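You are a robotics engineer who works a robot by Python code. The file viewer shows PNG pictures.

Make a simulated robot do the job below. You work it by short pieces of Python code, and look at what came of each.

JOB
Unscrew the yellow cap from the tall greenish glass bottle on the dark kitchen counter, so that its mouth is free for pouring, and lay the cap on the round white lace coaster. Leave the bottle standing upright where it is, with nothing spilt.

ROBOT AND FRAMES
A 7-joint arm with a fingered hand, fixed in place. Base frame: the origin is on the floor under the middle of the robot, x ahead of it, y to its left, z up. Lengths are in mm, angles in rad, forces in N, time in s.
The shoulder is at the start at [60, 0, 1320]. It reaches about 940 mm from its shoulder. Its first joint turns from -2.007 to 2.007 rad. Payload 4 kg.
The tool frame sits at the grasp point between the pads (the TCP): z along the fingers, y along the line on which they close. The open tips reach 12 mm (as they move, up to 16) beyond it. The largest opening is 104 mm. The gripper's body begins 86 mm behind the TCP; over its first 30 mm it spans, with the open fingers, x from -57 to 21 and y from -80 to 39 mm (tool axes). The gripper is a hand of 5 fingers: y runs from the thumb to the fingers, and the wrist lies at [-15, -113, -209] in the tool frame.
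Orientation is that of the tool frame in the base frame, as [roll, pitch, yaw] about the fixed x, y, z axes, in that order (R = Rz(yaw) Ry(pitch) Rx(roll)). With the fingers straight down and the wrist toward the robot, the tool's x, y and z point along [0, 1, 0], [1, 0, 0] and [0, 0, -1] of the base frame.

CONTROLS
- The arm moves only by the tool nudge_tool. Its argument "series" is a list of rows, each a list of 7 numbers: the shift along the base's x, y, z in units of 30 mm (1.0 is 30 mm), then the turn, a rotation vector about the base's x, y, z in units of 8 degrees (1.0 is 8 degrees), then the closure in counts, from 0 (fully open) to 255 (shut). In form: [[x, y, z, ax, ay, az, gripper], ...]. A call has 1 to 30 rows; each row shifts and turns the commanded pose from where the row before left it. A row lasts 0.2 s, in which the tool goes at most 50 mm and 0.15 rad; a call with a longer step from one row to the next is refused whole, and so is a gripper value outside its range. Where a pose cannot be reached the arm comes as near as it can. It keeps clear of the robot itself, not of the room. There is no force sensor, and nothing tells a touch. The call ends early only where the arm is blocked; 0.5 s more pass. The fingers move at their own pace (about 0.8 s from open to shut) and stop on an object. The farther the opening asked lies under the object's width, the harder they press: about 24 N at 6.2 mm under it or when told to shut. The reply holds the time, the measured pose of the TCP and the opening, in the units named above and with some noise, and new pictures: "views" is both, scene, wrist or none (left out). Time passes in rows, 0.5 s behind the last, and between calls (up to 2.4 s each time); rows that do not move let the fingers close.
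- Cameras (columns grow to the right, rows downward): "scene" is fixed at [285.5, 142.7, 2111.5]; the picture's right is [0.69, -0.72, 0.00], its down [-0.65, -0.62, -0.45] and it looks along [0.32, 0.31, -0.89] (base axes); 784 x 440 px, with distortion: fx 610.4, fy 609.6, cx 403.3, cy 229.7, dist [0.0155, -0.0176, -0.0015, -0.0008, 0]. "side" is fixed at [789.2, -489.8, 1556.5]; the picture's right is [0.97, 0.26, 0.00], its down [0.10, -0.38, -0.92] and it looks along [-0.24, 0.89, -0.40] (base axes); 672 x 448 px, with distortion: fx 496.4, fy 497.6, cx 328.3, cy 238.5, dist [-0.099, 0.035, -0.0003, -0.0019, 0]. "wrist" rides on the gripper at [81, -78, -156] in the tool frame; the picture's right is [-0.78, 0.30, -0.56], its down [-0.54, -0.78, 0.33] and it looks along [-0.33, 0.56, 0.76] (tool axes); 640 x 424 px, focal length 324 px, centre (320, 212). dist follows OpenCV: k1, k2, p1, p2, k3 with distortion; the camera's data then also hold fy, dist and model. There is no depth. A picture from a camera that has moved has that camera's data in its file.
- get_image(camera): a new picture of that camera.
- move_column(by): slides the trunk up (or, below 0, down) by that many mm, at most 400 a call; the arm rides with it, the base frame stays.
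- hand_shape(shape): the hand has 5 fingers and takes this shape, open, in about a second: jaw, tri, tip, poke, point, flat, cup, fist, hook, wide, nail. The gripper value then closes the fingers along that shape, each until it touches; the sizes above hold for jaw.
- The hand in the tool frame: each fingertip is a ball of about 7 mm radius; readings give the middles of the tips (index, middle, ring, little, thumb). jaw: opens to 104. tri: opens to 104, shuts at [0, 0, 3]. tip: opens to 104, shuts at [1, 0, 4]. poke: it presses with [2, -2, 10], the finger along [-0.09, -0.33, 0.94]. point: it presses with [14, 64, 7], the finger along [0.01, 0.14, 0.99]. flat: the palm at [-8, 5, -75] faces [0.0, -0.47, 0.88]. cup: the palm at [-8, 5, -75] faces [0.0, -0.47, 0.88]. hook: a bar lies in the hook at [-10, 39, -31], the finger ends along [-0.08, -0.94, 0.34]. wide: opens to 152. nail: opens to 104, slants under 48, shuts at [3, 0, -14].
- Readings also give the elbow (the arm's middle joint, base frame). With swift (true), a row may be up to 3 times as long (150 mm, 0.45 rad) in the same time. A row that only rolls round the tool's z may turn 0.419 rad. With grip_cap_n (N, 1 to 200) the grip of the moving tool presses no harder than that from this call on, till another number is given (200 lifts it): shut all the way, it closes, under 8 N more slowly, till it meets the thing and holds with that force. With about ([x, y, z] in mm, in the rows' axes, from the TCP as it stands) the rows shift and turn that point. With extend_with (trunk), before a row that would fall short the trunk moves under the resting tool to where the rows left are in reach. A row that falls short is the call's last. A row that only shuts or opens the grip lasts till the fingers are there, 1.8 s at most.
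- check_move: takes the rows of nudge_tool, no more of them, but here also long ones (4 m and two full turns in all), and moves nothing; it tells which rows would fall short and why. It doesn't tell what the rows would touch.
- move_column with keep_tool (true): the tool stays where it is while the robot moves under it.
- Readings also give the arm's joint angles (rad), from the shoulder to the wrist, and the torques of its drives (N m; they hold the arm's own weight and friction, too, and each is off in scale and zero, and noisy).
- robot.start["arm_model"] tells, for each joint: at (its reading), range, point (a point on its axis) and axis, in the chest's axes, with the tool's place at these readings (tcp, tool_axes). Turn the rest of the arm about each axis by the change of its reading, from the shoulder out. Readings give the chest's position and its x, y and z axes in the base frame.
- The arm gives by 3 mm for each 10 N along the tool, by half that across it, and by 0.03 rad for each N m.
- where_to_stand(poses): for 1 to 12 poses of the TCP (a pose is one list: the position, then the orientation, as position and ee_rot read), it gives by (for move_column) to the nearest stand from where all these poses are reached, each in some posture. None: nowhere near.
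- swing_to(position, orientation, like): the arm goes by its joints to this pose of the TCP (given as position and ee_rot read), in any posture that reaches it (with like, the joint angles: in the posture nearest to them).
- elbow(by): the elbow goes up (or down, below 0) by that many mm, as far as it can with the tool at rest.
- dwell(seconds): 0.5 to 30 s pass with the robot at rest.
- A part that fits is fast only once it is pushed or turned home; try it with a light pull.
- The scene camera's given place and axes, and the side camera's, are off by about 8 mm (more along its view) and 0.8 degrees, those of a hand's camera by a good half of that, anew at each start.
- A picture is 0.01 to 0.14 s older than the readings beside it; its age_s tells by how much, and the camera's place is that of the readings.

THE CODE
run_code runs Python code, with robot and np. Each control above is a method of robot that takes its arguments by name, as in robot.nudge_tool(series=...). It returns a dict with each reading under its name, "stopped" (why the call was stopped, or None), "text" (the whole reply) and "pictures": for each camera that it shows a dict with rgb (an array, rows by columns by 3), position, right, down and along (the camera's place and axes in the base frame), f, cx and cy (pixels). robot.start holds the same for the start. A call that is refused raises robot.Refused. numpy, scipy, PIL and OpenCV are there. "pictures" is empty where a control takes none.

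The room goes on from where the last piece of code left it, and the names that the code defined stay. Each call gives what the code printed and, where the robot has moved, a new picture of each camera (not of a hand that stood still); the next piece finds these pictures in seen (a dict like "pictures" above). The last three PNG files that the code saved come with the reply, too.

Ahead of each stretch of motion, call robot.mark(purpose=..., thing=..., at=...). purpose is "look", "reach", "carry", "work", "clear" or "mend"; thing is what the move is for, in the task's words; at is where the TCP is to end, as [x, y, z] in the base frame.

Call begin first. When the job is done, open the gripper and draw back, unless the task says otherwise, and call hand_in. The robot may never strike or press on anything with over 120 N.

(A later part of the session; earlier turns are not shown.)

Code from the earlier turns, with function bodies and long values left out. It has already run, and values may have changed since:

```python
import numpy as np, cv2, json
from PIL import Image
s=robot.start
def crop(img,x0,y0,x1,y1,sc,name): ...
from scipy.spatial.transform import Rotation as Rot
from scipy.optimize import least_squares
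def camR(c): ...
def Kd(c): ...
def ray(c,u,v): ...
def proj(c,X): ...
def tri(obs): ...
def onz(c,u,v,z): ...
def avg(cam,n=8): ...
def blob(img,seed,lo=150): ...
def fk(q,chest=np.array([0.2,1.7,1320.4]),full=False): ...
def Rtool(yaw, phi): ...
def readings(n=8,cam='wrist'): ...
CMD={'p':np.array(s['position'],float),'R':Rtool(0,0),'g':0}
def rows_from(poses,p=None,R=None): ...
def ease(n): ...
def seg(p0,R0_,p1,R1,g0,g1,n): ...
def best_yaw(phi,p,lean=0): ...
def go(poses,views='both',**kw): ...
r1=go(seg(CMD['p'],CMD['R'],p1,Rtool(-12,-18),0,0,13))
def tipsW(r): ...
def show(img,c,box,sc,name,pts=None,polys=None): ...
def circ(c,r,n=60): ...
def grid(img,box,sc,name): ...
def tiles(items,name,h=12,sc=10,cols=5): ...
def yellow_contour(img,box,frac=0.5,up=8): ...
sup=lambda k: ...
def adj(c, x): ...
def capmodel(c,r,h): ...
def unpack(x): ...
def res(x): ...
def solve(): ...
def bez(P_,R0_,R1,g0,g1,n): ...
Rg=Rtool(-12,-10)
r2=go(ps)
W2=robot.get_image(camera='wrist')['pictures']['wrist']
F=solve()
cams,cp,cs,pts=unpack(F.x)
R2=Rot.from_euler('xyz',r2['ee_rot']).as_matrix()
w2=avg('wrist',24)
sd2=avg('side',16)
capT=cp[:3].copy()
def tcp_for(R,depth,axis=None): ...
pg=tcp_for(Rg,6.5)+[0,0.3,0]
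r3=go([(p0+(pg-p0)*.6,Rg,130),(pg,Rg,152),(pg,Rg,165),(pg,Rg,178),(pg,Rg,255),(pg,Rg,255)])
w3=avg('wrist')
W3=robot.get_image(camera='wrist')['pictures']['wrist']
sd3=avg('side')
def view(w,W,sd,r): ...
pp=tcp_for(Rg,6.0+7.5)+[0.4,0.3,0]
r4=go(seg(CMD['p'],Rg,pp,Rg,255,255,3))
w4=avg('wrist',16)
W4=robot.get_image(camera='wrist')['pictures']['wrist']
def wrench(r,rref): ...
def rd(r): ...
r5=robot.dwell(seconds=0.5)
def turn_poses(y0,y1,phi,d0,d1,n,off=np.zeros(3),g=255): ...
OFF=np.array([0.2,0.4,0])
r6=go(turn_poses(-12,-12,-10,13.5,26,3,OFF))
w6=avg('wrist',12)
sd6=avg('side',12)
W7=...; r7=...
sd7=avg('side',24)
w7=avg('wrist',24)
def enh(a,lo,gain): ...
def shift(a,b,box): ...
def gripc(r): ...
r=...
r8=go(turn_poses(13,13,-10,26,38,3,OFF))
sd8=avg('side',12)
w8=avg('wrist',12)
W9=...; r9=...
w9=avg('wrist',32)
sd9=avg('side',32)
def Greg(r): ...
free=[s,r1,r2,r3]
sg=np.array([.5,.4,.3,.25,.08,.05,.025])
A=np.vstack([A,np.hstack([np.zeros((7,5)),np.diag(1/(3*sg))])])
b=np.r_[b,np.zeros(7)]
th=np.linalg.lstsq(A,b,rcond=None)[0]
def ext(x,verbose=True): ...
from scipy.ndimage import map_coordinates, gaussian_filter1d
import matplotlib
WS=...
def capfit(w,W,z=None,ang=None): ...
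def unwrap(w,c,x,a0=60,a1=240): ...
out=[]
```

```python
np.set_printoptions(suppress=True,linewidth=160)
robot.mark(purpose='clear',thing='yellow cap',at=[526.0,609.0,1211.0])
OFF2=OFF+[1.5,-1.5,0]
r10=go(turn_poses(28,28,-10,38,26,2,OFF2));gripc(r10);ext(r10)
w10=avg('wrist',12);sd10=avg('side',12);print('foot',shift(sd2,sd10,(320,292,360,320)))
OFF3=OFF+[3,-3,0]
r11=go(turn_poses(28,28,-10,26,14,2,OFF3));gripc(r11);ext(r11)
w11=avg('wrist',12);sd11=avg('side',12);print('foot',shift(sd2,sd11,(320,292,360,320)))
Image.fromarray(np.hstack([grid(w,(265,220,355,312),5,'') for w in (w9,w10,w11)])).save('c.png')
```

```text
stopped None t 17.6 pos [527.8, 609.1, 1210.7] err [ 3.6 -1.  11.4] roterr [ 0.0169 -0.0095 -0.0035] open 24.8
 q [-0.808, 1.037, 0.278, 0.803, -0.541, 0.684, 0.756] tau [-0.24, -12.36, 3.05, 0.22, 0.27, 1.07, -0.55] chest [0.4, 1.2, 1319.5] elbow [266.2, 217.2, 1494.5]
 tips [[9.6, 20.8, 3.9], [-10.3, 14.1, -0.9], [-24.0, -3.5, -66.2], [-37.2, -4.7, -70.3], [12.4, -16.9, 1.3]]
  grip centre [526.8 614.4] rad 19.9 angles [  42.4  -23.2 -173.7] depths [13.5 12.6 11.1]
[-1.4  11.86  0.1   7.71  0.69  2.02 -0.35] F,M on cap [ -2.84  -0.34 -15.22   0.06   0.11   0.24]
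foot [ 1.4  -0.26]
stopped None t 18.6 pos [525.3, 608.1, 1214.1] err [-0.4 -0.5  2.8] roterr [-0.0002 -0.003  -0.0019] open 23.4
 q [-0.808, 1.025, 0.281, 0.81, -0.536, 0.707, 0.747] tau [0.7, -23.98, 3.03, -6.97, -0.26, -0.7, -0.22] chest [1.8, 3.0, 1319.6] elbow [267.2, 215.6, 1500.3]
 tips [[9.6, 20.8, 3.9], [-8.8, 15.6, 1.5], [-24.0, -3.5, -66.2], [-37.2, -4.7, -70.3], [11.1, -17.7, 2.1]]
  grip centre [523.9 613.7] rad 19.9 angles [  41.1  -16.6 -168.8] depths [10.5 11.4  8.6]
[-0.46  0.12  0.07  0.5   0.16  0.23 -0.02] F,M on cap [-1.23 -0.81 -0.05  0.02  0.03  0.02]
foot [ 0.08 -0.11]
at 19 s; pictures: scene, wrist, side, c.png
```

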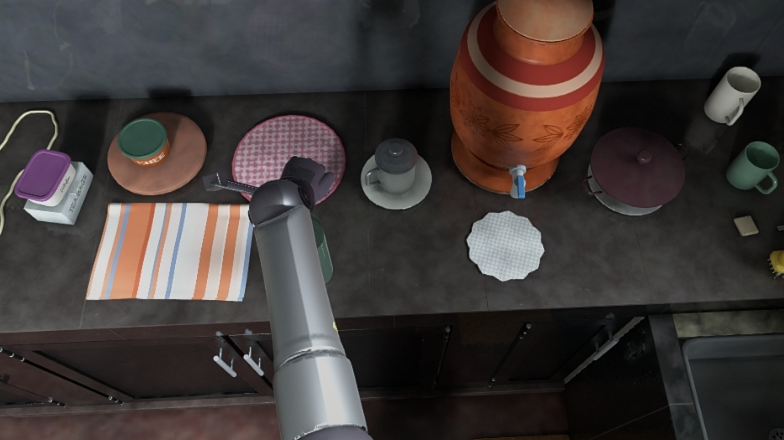

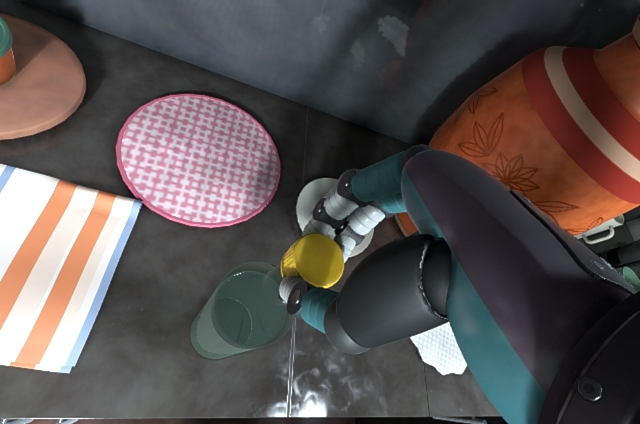

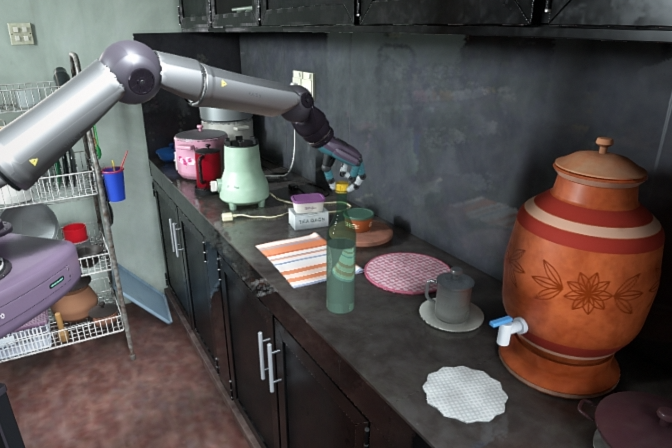

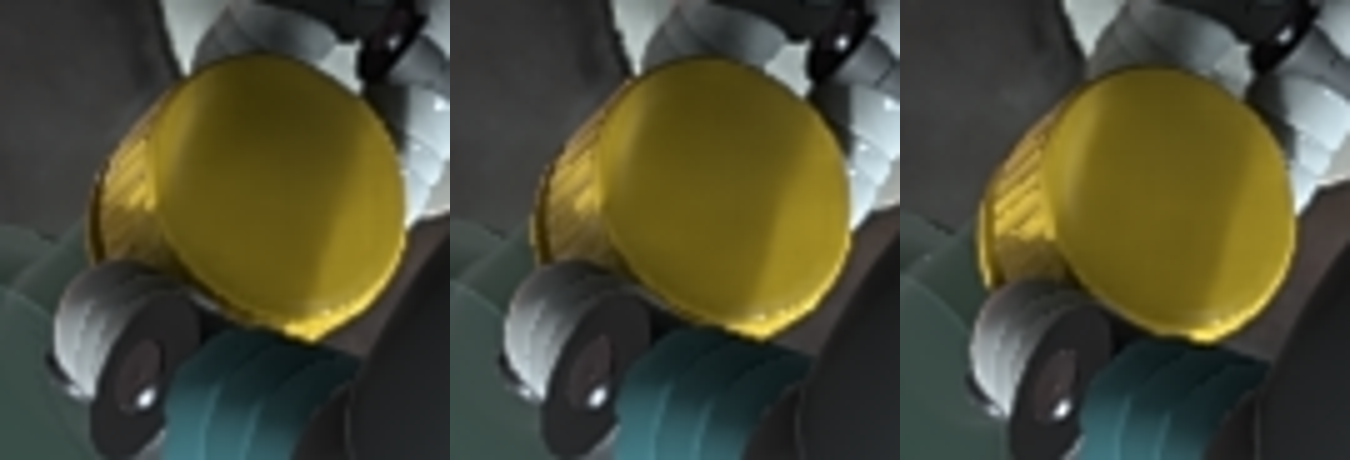

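```python
CM={}
def cmdpose(y,phi,d,off): R=Rtool(y,phi);return tcp_for(R,d)+off,R
data=[(r4,(pp,Rg)),(r5,(pp,Rg)),(r6,cmdpose(-12,-10,26,OFF)),(r7,cmdpose(13,-10,26,OFF)),(r8,cmdpose(13,-10,38,OFF)),(r9,cmdpose(28,-10,38,OFF)),(r10,cmdpose(28,-10,26,OFF2)),(r11,cmdpose(28,-10,14,OFF3)),(r3,(pg,Rg))]
def err6(r,pc):
    Rm=Rot.from_euler('xyz',r['ee_rot']).as_matrix();return np.r_[(np.array(r['position'])-pc[0])/1000,Rot.from_matrix(Rm@pc[1].T).as_rotvec()]
wt=1/np.array([.0006,.0006,.0006,.002,.002,.002])
def fitC(data):
    A=[];b=[]
    for x,pc in data:
        Y,J,R=Greg(x);d=np.array(x['joint torques'])-Y@th[:5]-th[5:]
        A.append(np.hstack([-J.T*d[None],np.eye(6)])*wt[:,None]);b.append(err6(x,pc)*wt)
    A=np.vstack(A);b=np.concatenate(b)
    from scipy.optimize import lsq_linear
    A2=np.vstack([A,np.hstack([np.eye(7)*100,np.zeros((7,6))]),np.hstack([np.zeros((6,7)),np.diag(wt/2)])]);b2=np.r_[b,np.zeros(13)]
    f=lsq_linear(A2,b2,bounds=(np.r_[np.zeros(7),-np.ones(6)],np.ones(13)))
    print('c (mrad/Nm)',(f.x[:7]*1e3).round(2),'bias',(f.x[7:]*1e3).round(1));print(((A@f.x-b).reshape(-1,6)/wt*1e3).round(1))
    return f.x[:7],f.x[7:]
Cj,bias=fitC(data)
ps=[(tcp_for(Rtool(y,35),7),Rtool(y,35),100) for y in [50,70,90,110,130,145]]
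print(robot.check_move(series=rows_from(ps))['text'])
def ik(p,R,qi,chest=np.array([1.5,3,1320.])):
    def f(q):
        pp_,RR=fk(q,chest);return np.r_[(pp_-p),Rot.from_matrix(RR@R.T).as_rotvec()*300,(q-qi)*[3,3,3,1,1,1,1]]
    return least_squares(f,qi).x
q=np.array(r11['joint angles'])
for p,R,g in ps:
    q=ik(p,R,q);print(q.round(2),fk(q,full=True)[2][3].round())
```

```text
c (mrad/Nm) [1.46 1.21 0.   0.   1.49 1.17 6.78] bias [-0.8 -1.8  0.9 -4.4  1.7  1.3]
[[-0.6 -0.3  0.6  3.7 -3.  -2.3]
 [-0.8 -0.1  1.   3.6 -1.3 -1.4]
 [ 1.7  1.1  0.3  6.3 -1.7 -4.3]
 [ 0.7  0.9 -0.2  2.1  2.7  2.7]
 [ 1.7  0.3 -1.5  1.5  1.6  0.7]
 [ 0.3  1.2 -0.1 -4.4 -1.5  0.4]
 [-1.8 -0.2  0.8 -8.3  0.3  1.8]
 [ 0.1 -1.6 -1.7 -3.9  4.3  2.6]
 [-1.1 -0.9  0.7  0.5 -1.8 -0.6]]
every row is in reach
fingertips at the last pose, as now bent (base frame): [[504.0, 616.0, 1209.0], [516.0, 624.0, 1221.0], [518.0, 591.0, 1286.0], [522.0, 596.0, 1297.0], [534.0, 592.0, 1210.0]]
[-1.02  1.18  0.27  0.58 -1.07  1.    0.4 ] [ 229.  275. 1455.]
[-0.92  1.02  0.27  0.89 -1.    0.63  0.19] [ 241.  236. 1504.]
[-0.79  0.97  0.34  1.01 -0.66  0.39 -0.41] [ 263.  203. 1520.]
[-0.64  1.    0.49  0.98 -0.04  0.43 -1.35] [ 297.  175. 1509.]
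[-0.59  1.1   0.53  0.8   0.27  0.74 -1.92] [ 320.  171. 1480.]
[-0.61  1.23  0.53  0.53  0.31  1.08 -2.13] [ 331.  188. 1438.]
at 19 s; pictures: scene, wrist, side
```

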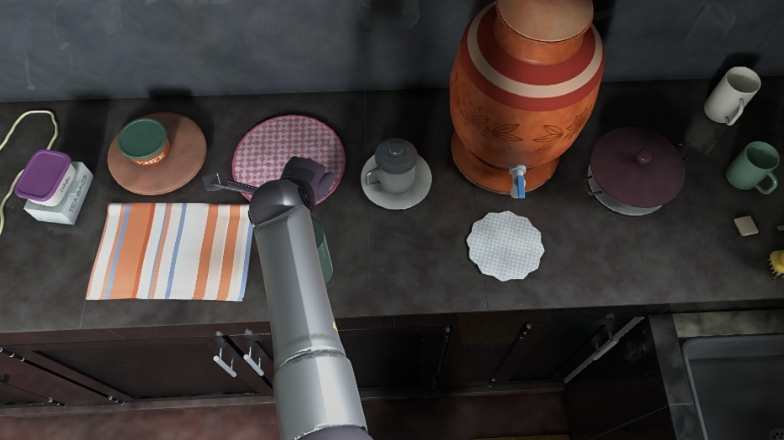

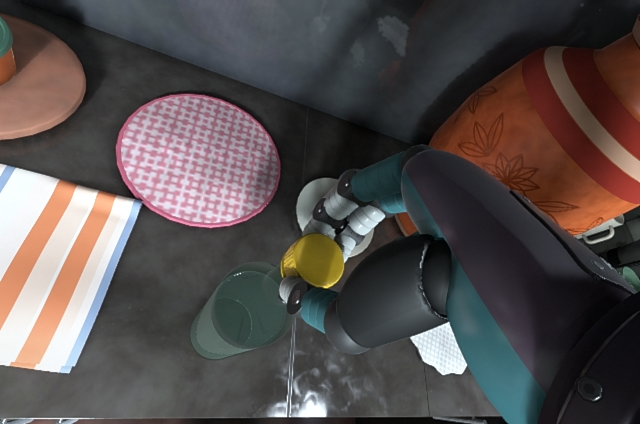

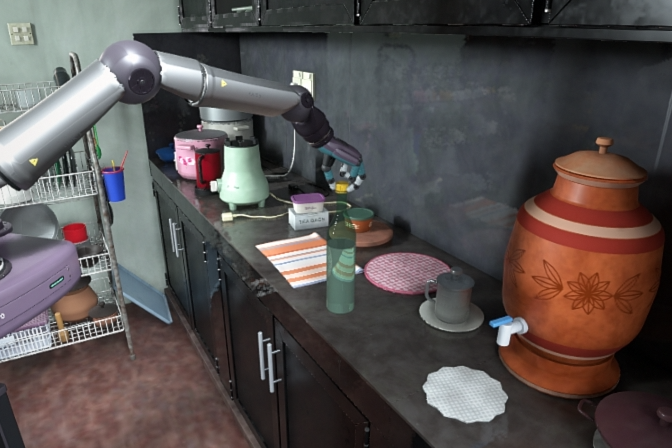

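```python
Rn=Rtool(52,35);pn=tcp_for(Rn,5.5,np.array([524.3,612.8,1222.8]))
robot.mark(purpose='reach',thing='yellow cap',at=[float(a) for a in pn])
p0,R0c=CMD['p']+[0,0,2],CMD['R']
ps=[(p0,R0c,185),(p0,R0c,160),(p0,R0c,135),(p0,R0c,115)]+seg(p0,R0c,pn,Rn,110,115,8)
r12=go(ps);ext(r12)
w12=avg('wrist',12);W12=robot.get_image(camera='wrist')['pictures']['wrist'];sd12=avg('side',12);sc12=avg('scene',8)
print('foot',shift(sd2,sd12,(320,292,360,320)));print(tipsW(r12).round(1))
print(capfit(w12,W12)[1:])
view(w12,W12,sd12,r12)
```

```text
stopped None t 22.5 pos [523.0, 610.8, 1219.5] err [ 1.7 -1.8  0.5] roterr [-0.0005  0.0015 -0.0043] open 57.2
 q [-1.066, 1.129, 0.072, 0.634, -0.869, 0.911, 0.353] tau [0.71, -24.74, 2.16, -7.96, -0.73, -0.47, -0.2] chest [1.6, 3.2, 1319.7] elbow [211.7, 279.6, 1468.6]
 tips [[9.2, 35.5, 4.3], [-8.7, 36.0, 4.0], [-24.9, -6.9, -55.1], [-36.1, -8.5, -61.8], [0.1, -36.9, 1.6]]
[-0.46  0.36  0.83 -0.3   0.28  0.1   0.05] F,M on cap [-1.4   0.1   0.27 -0.05  0.09 -0.07]
foot [ 0.07 -0.07]
[[ 541.   641.8 1210.7]
 [ 552.7  633.2 1221.2]
 [ 510.   612.3 1278.9]
 [ 513.2  607.8 1290.8]
 [ 500.8  581.3 1218.2]]
(array([ 457.75913818,  622.98581891, 1259.98877174]), np.float64(5.323175012043525))
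at 22 s; pictures: scene, wrist, side, a.png, b.png
```

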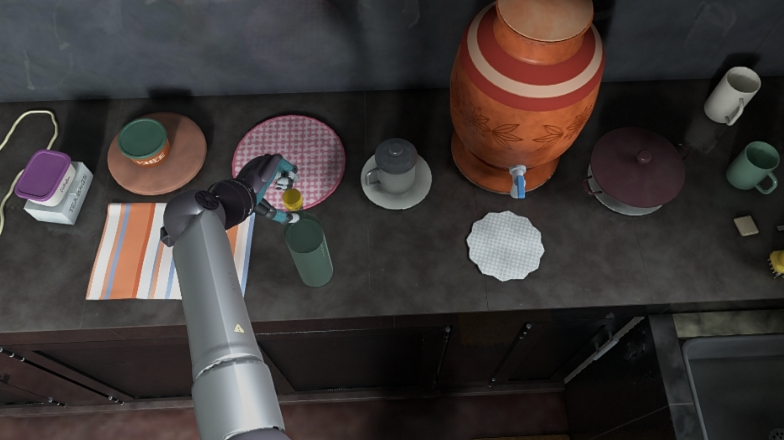

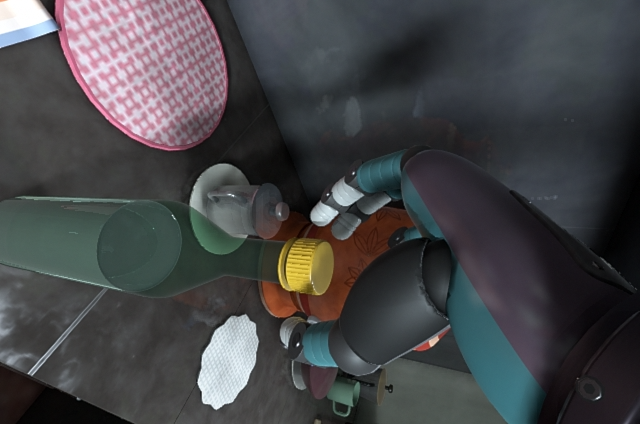

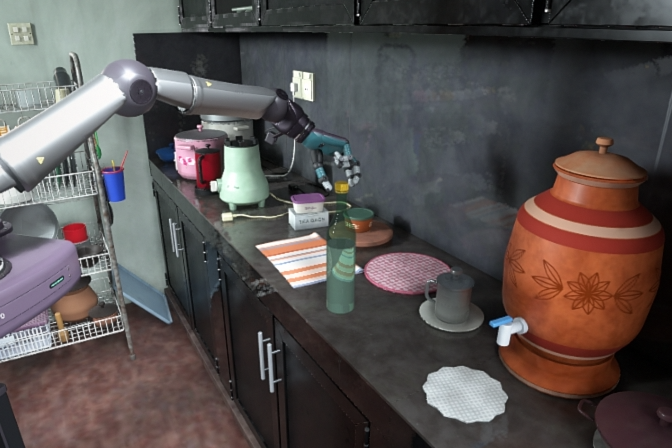

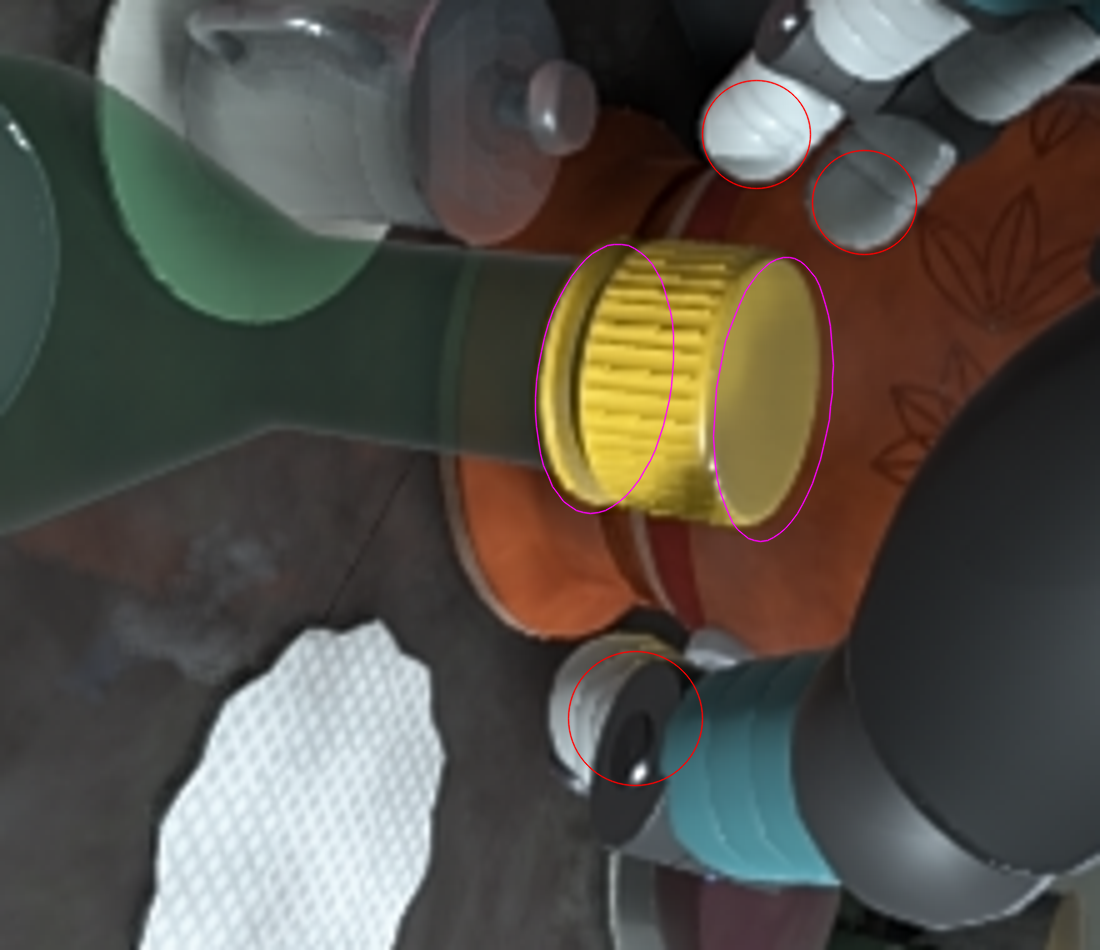

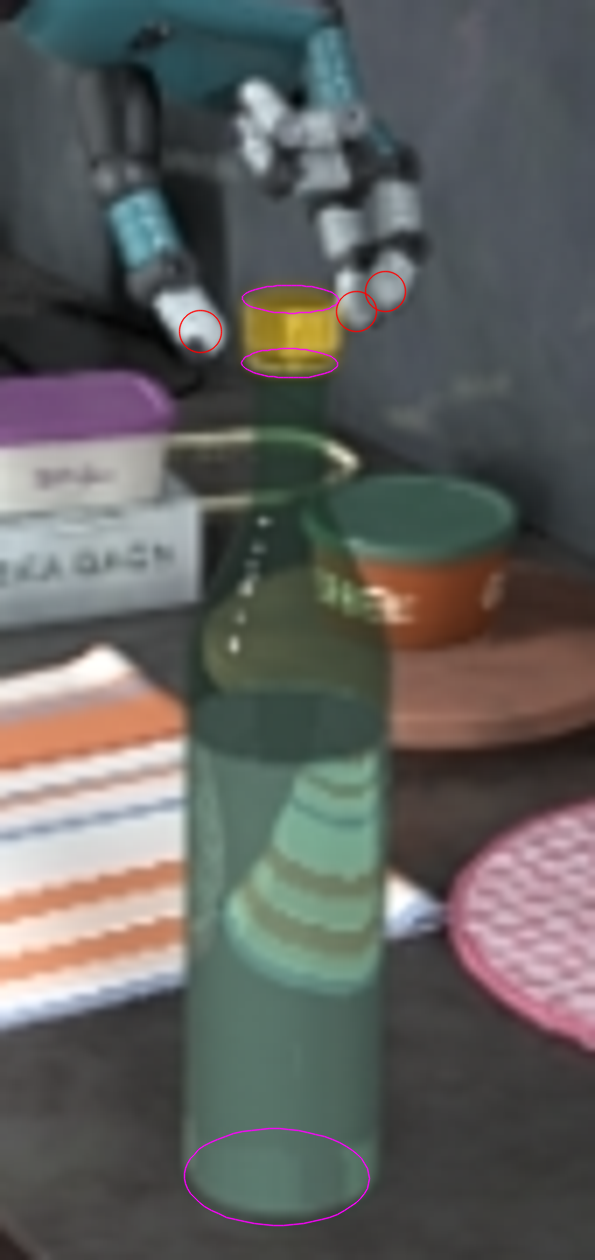

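```python
def ycont(img,box,thr,up=8):
    x0,y0,x1,y1=box
    a=img[y0:y1,x0:x1].astype(np.float32)
    y=np.minimum(a[...,1]-a[...,2],(a[...,1]-0.62*a[...,0])*3)
    y=np.minimum(y,(a[...,0]-a[...,2]))
    y=cv2.resize(y,None,fx=up,fy=up,interpolation=cv2.INTER_CUBIC)
    m=(y>thr).astype(np.uint8);m=cv2.morphologyEx(m,cv2.MORPH_OPEN,np.ones((up*2+1,)*2,np.uint8))
    m=cv2.morphologyEx(m,cv2.MORPH_CLOSE,np.ones((up*4+1,)*2,np.uint8))
    cs_,_=cv2.findContours(m,cv2.RETR_EXTERNAL,cv2.CHAIN_APPROX_NONE)
    k=max(cs_,key=cv2.contourArea)[:,0]
    return (k+.5)/up-.5+[x0,y0]
w12=avg('wrist',24)
k12=ycont(w12,(268,228,345,303),28)
c12=adj(W12,F.x[12:18])
D=np.c_[np.cos(np.radians(np.arange(0,360,10))),np.sin(np.radians(np.arange(0,360,10)))]
f=least_squares(lambda x:np.r_[(proj(c12,capmodel(x[:3],x[3],x[4]))@D.T).max(0)-(k12@D.T).max(0),(x[:2]-[524.4,612.3])/1.],[*capT,16,22]);print(f.x.round(2),np.abs(f.fun).mean())
x12=f.x
R12=Rot.from_euler('xyz',r12['ee_rot']).as_matrix()
print('cam in tool',R12.T@(W12['position']-r12['position']),R2.T@(W2['position']-r2['position']))
show(w12,c12,(262,222,352,310),11,'a.png',polys=[circ(x12[:3],x12[3]-1.5),circ(x12[:3]-[0,0,17],x12[3]),circ(x12[:3]-[0,0,x12[4]],x12[3]-1)])
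U=unwrap(w12,c12,x12[:3],90,250);Image.fromarray(np.clip(U*1.1,0,255).astype(np.uint8)).resize((1280,384),Image.BICUBIC).save('b.png')
print(np.c_[np.arange(0,24,.25),U[:,260:380].mean(1)][56:].T.round(1))
```

```text
[ 524.44  612.47 1221.48   16.11   22.77] 0.17501781249091652
cam in tool [  81.92818414  -77.52958677 -156.32679175] [  81.16811992  -76.66505732 -157.09037302]
[[ 14.   14.2  14.5  14.8  15.   15.2  15.5  15.8  16.   16.2  16.5  16.8  17.   17.2  17.5  17.8  18.   18.2  18.5  18.8  19.   19.2  19.5  19.8  20.   20.2
   20.5  20.8  21.   21.2  21.5  21.8  22.   22.2  22.5  22.8  23.   23.2  23.5  23.8]
 [201.2 201.  200.1 200.3 204.1 209.6 207.1 185.5 144.6  98.7  64.6  50.8  57.7  80.5 107.5 126.4 132.6 130.6 127.  125.6 128.3 137.4 154.  176.  197.6 211.6
  212.  195.7 163.7 122.9  85.   59.3  47.6  45.2  46.8  48.9  50.   50.1  49.8  49.8]]
at 22 s; pictures: a.png, b.png
```

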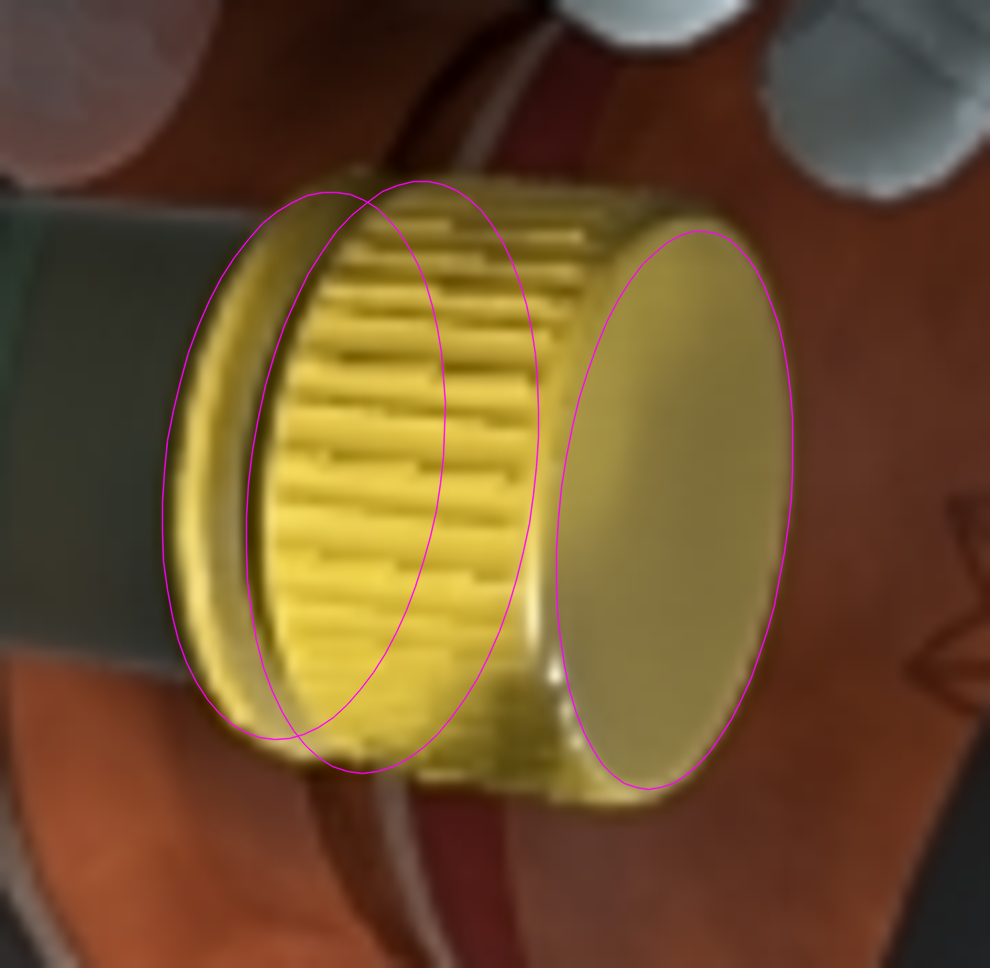

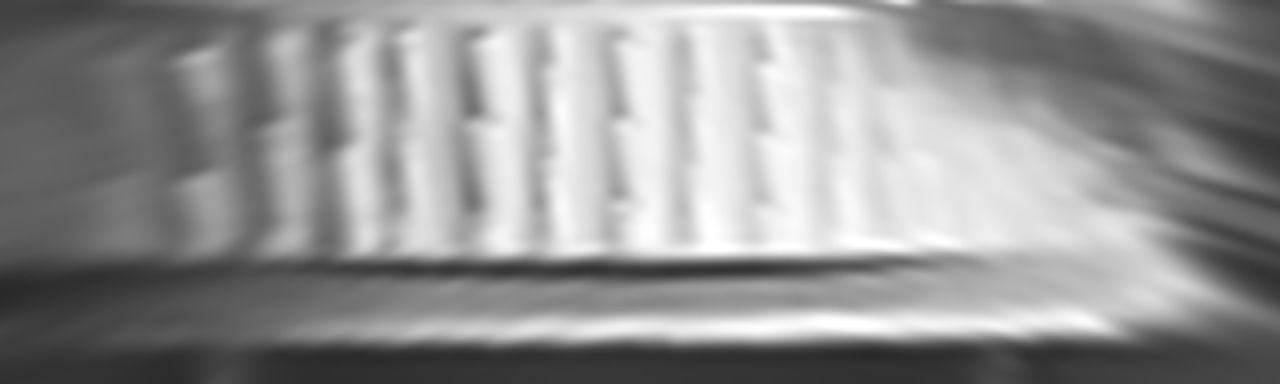

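```python
capT=np.array([524.4,612.5,1221.5]);cp[3]=16.1
pn2=CMD['p']+[-0.9,0.8,-0.3]
r13=go([(pn2,Rn,145),(pn2,Rn,165),(pn2,Rn,180),(pn2,Rn,255),(pn2,Rn,255)],views='none');gripc(r13);ext(r13)
w13=avg('wrist',12);W13=robot.get_image(camera='wrist')['pictures']['wrist'];sd13=avg('side',12)
def marks_(sd): print('  foot',shift(sd2,sd,(320,292,360,320)),'shoulder',shift(sd2,sd,(322,205,345,236)))
marks_(sd12);marks_(sd13)
def give(r,Fz):
    Y,J,R=Greg(r);return J.T@(Cj*(J@np.array([0,0,Fz,0,0,0])))
print('give for 22N down',(give(r13,-22)*1000).round(1))
view(w13,W13,sd13,r13)
```

```text
stopped None t 24.6 pos [520.7, 613.9, 1220.3] err [0.3 0.5 1.6] roterr [ 0.002   0.0033 -0.0027] open 26.6
 q [-1.07, 1.129, 0.072, 0.632, -0.869, 0.913, 0.354] tau [1.35, -24.44, 1.91, -7.97, -0.74, -0.3, -0.22] chest [1.5, 3.5, 1319.7] elbow [213.3, 278.8, 1468.6]
 tips [[8.8, 18.7, 3.2], [-8.1, 21.9, 2.7], [-24.5, -6.1, -65.0], [-35.4, -5.8, -70.4], [0.7, -18.4, 2.7]]
  grip centre [526.2 611.5] rad 20.5 angles [  85.    45.2 -141.8] depths [ 8.9 -1.2  3.8]
[ 0.18  0.66  0.58 -0.31  0.27  0.27  0.03] F,M on cap [-1.   -0.52  0.14 -0.06  0.14 -0.08]
  foot [ 0.07 -0.07] shoulder [-0.12  0.04]
  foot [ 0.03 -0.1 ] shoulder [-0.08  0.03]
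give for 22N down [ -1.6  -1.7 -15.8 -15.3  13.9  -2.8]
at 25 s; pictures: scene, wrist, side, a.png, b.png
```

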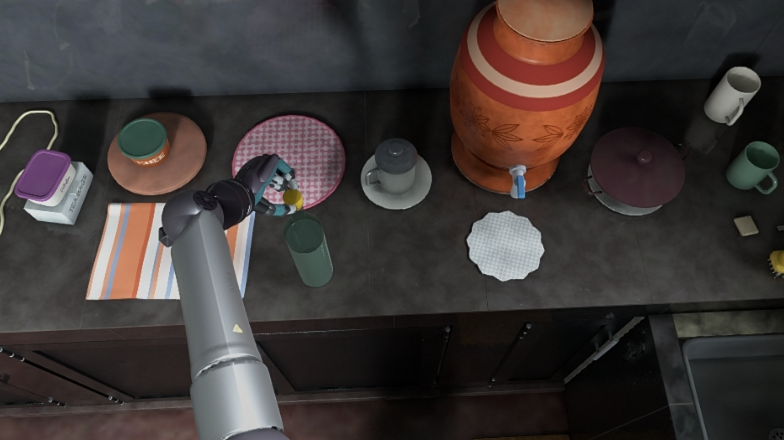

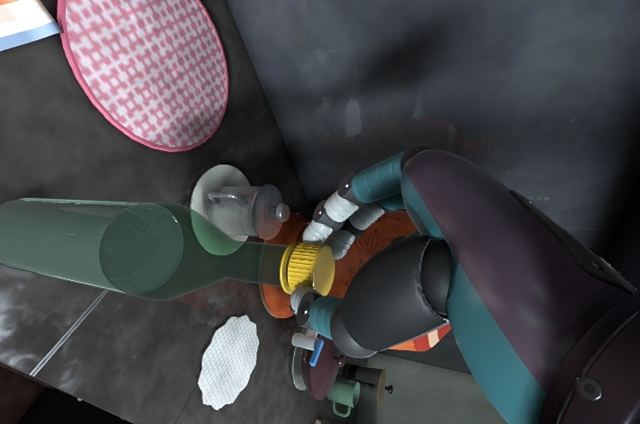

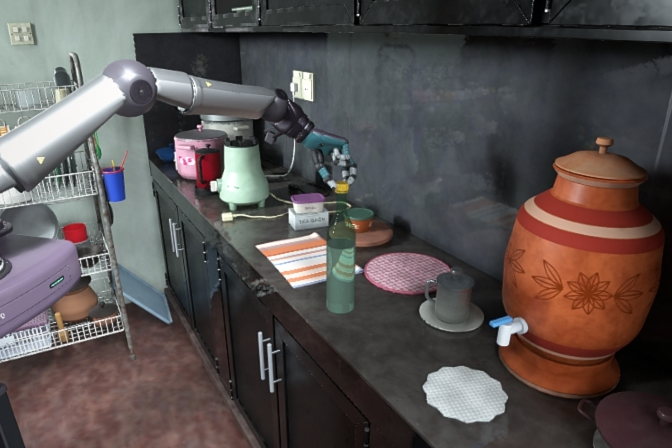

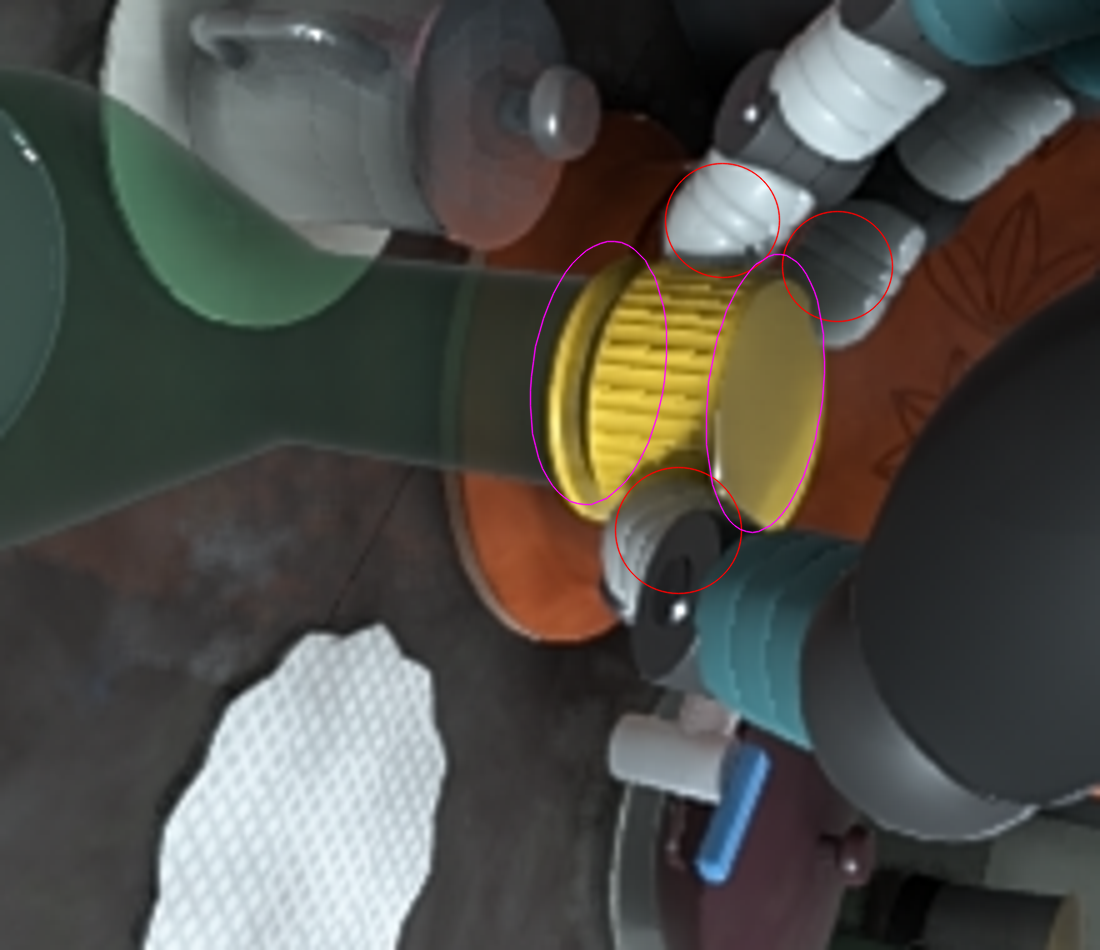

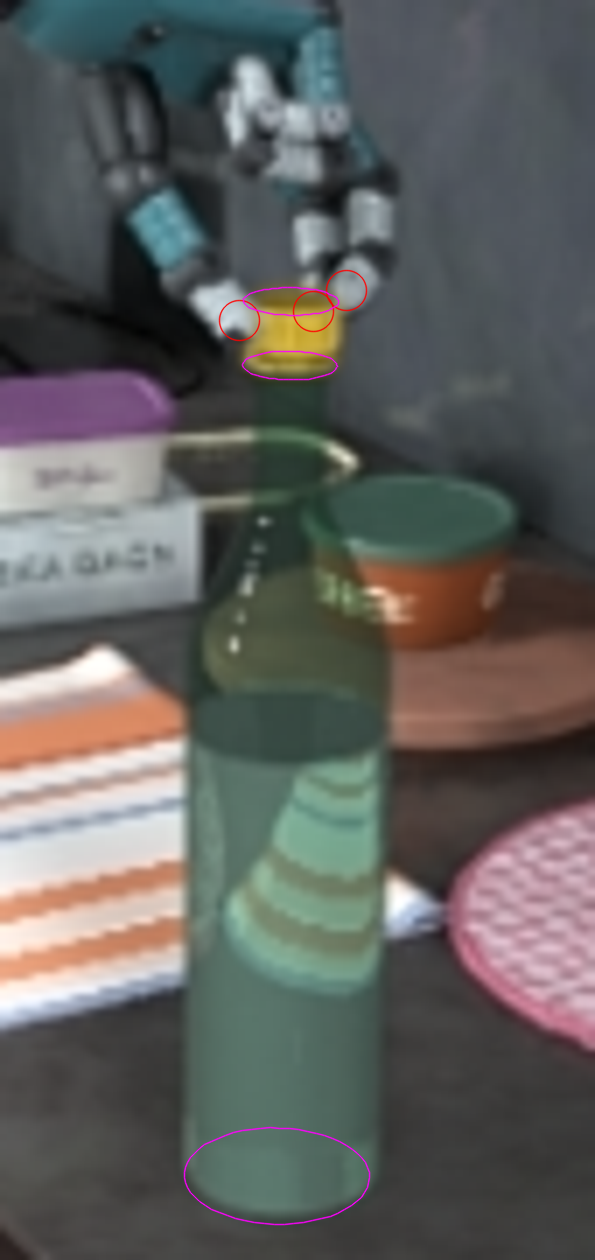

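```python
def rotz(p,R,a,axis=None):
    ax=capT if axis is None else axis
    Z=Rot.from_euler('z',a,degrees=True).as_matrix();return ax+Z@(p-ax),Z@R
def pressed(p,R,Fd,qi,sink=0.09):
    q=ik(p,R,qi);_,_,P_,A_=fk(q,full=True)
    J=np.array([np.r_[np.cross(a,(p-o)/1000),a] for a,o in zip(A_,P_)])
    d=J.T@(Cj*(J@np.array([0,0,-Fd,0,0,0])))
    return p+d[:3]*1000-[0,0,sink*Fd],Rot.from_rotvec(d[3:]).as_matrix()@R,q
def stroke(base,a0,a1,F0,F1,n,qi,g=255,dz0=0,dz1=0):
    out=[];q=np.array(qi)
    for t in ease(n):
        p,R=rotz(*base,a0+(a1-a0)*t);p,R,q=pressed(p+[0,0,dz0+(dz1-dz0)*t],R,F0+(F1-F0)*t,q);out.append((p,R,g))
    return out
base=(CMD['p']+[0.3,0,0.3],Rn)
robot.mark(purpose='work',thing='yellow cap',at=[521.0,613.0,1218.0])
r14=go(stroke(base,0,0,0,22,4,r13['joint angles']),views='none');gripc(r14);ext(r14)
w14=avg('wrist',12);W14=robot.get_image(camera='wrist')['pictures']['wrist'];sd14=avg('side',12);marks_(sd14)
if r14['position'][2]>1214.5 and r14['stopped'] is None:
    r15=go(stroke(base,0,14,22,22,4,r14['joint angles']),views='none');gripc(r15);ext(r15)
    w15=avg('wrist',12);W15=robot.get_image(camera='wrist')['pictures']['wrist'];sd15=avg('side',12);marks_(sd15)
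    Image.fromarray(np.hstack([grid(w,(270,205,365,320),5,'') for w in (w13,w14,w15)])).save('a.png')
    Image.fromarray(np.hstack([grid(w,(312,150,370,215),8,'') for w in (sd13,sd14,sd15)])).save('b.png')
```

```text
stopped None t 25.8 pos [517.7, 612.6, 1215.9] err [-1.3  1.  14.9] roterr [ 0.0149 -0.0099 -0.0017] open 26.3
 q [-1.073, 1.143, 0.07, 0.621, -0.867, 0.916, 0.356] tau [1.28, -10.08, 3.05, 0.69, 1.59, 0.85, -0.08] chest [0.2, 3.1, 1319.4] elbow [212.8, 280.7, 1466.0]
 tips [[7.7, 18.4, 2.5], [-10.1, 20.9, 2.7], [-24.8, -4.6, -66.2], [-36.8, -6.6, -69.5], [-2.1, -18.2, 1.7]]
  grip centre [523.  610.3] rad 19.9 angles [  83.6   39.4 -136.6] depths [12.1  2.1  5.7]
[ 0.11 15.12  1.74  8.34  2.6   1.42  0.17] F,M on cap [ -1.41  -2.23 -18.9   -0.04   0.05   0.02]
  foot [-0.14 -0.08] shoulder [-0.32  0.03]
stopped None t 27.3 pos [517.2, 610.1, 1214.9] err [-1.8 -0.4 13.9] roterr [ 0.0092 -0.0103 -0.0059] open 26.3
 q [-0.99, 1.035, 0.161, 0.84, -0.915, 0.686, 0.225] tau [1.05, -8.23, 3.46, 1.36, 1.41, 0.33, -0.11] chest [-0.5, 0.2, 1319.2] elbow [224.7, 252.3, 1498.3]
 tips [[7.7, 18.4, 2.5], [-10.1, 20.9, 2.7], [-24.8, -4.6, -66.2], [-36.8, -6.6, -69.5], [-1.5, -18.1, 2.6]]
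  grip centre [523.  609.1] rad 19.8 angles [  97.5   53.3 -123. ] depths [13.2  3.2  7.7]
[-0.11 16.08  1.41  8.99  2.24  1.02  0.14] F,M on cap [ -0.26   0.3  -20.84   0.02   0.1    0.29]
  foot [-0.95  0.39] shoulder [-0.67 -0.06]
at 27 s; pictures: scene, wrist, side, a.png, b.png
```

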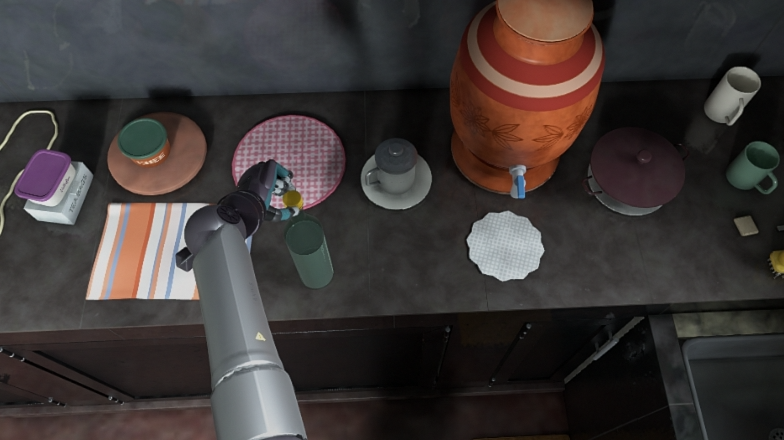

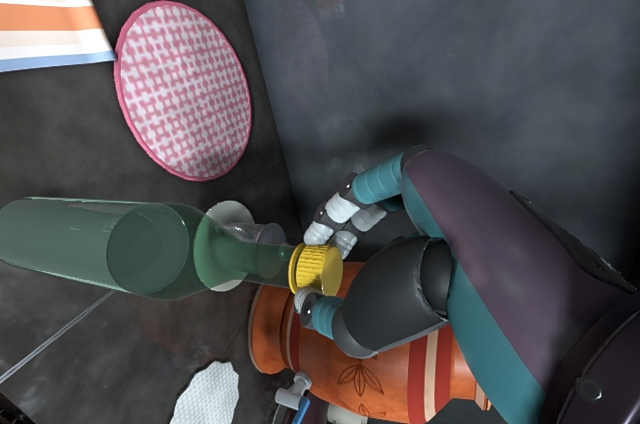

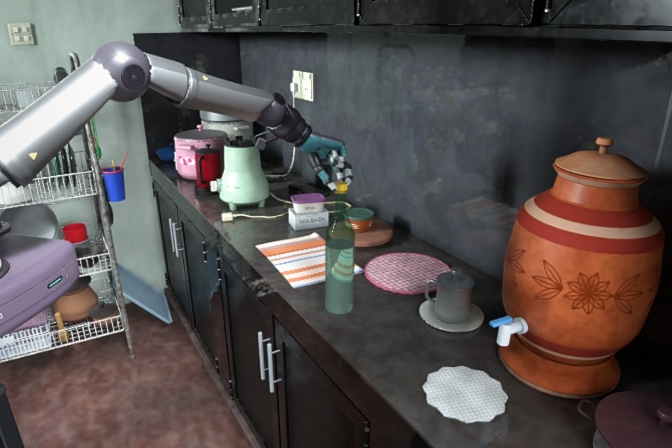

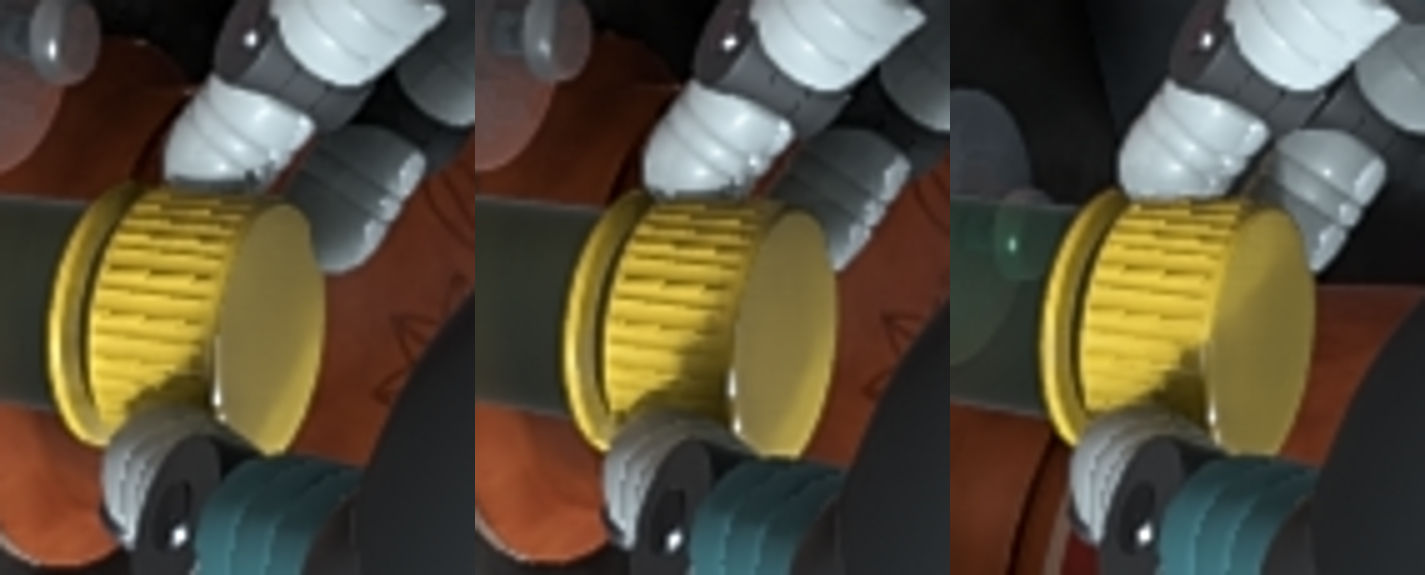

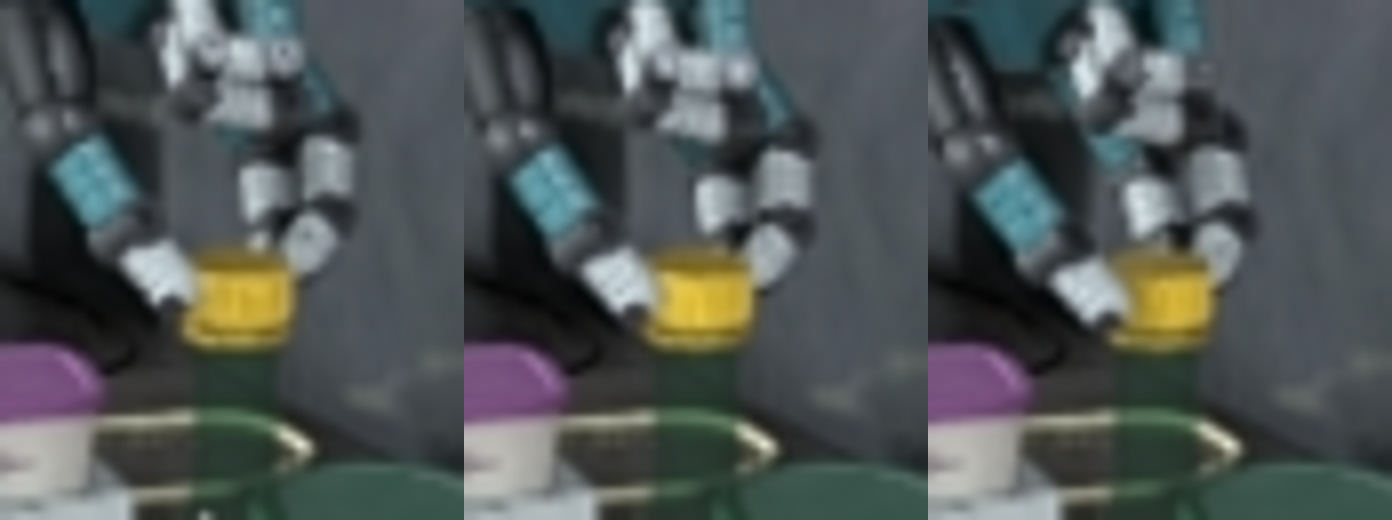

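```python
def capfit2(w,W,x0=None,ang=np.r_[0:41:10,160:246:10,325:360:10]):
    c=adj(W,F.x[12:18]);k=ycont(w,(268,228,358,308),28)
    D=np.c_[np.cos(np.radians(ang)),np.sin(np.radians(ang))];sv=(k@D.T).max(0)
    al=np.array(c['along']);x0=capT if x0 is None else x0
    v=(x0-c['position']);v/=np.linalg.norm(v)
    f=least_squares(lambda x:np.r_[(proj(c,capmodel(x,16.1,22.8))@D.T).max(0)-sv,((x-x0)@v)/2],x0,loss='soft_l1',f_scale=.3)
    return c,f.x
def ribs(items,name):
    out=[]
    for n,w,W in items:
        c,x=capfit2(w,W);a=np.degrees(np.arctan2(*(c['position']-x)[1::-1]))%360
        U=unwrap(w,c,x,110,270);print(n,x.round(1),'view az',round(a,1))
        im=np.clip(U*1.1,0,255).astype(np.uint8);im=cv2.resize(im,None,fx=2,fy=2,interpolation=cv2.INTER_CUBIC)
        cv2.putText(im,n,(5,20),0,.7,255,2);out.append(im)
    Image.fromarray(np.vstack(out)).save(name)
r16=go(stroke(base,14,28,22,22,4,r15['joint angles']),views='none');gripc(r16);ext(r16)
w16=avg('wrist',12);W16=robot.get_image(camera='wrist')['pictures']['wrist'];sd16=avg('side',12);marks_(sd16)
Image.fromarray(np.hstack([grid(w,(270,205,365,320),5,'') for w in (w14,w15,w16)])).save('a.png')
ribs([('12',w12,W12),('13',w13,W13),('14',w14,W14),('15',w15,W15),('16',w16,W16)],'b.png')
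```

```text
stopped None t 28.6 pos [518.9, 610.1, 1214.9] err [-0.2  0.7 14. ] roterr [ 0.0086 -0.0105 -0.0087] open 26.2
 q [-0.864, 0.984, 0.297, 0.958, -0.887, 0.504, -0.035] tau [-0.01, -8.36, 4.07, 2.64, 1.22, 0.65, -0.11] chest [0.3, 2.0, 1319.8] elbow [249.1, 223.8, 1512.0]
 tips [[8.0, 19.4, 4.6], [-10.6, 20.0, 3.1], [-24.8, -4.6, -66.2], [-36.8, -6.6, -69.5], [0.8, -17.6, 2.6]]
  grip centre [523.3 610.9] rad 19.5 angles [ 103.8   60.4 -110.5] depths [15.1  3.3  9. ]
[-1.17 15.37  0.99 10.16  1.84  1.6   0.14] F,M on cap [ -2.75  -0.1  -20.26   0.09   0.14   0.49]
  foot [-0.24  0.22] shoulder [-0.31  0.  ]
12 [ 524.6  612.5 1221.5] view az 169.1
13 [ 524.8  610.1 1222.3] view az 168.0
14 [ 524.3  610.7 1222.2] view az 168.1
15 [ 524.7  610.5 1222. ] view az 181.6
16 [ 524.6  610.6 1221.4] view az 196.0
at 29 s; pictures: scene, wrist, side, a.png, b.png
```

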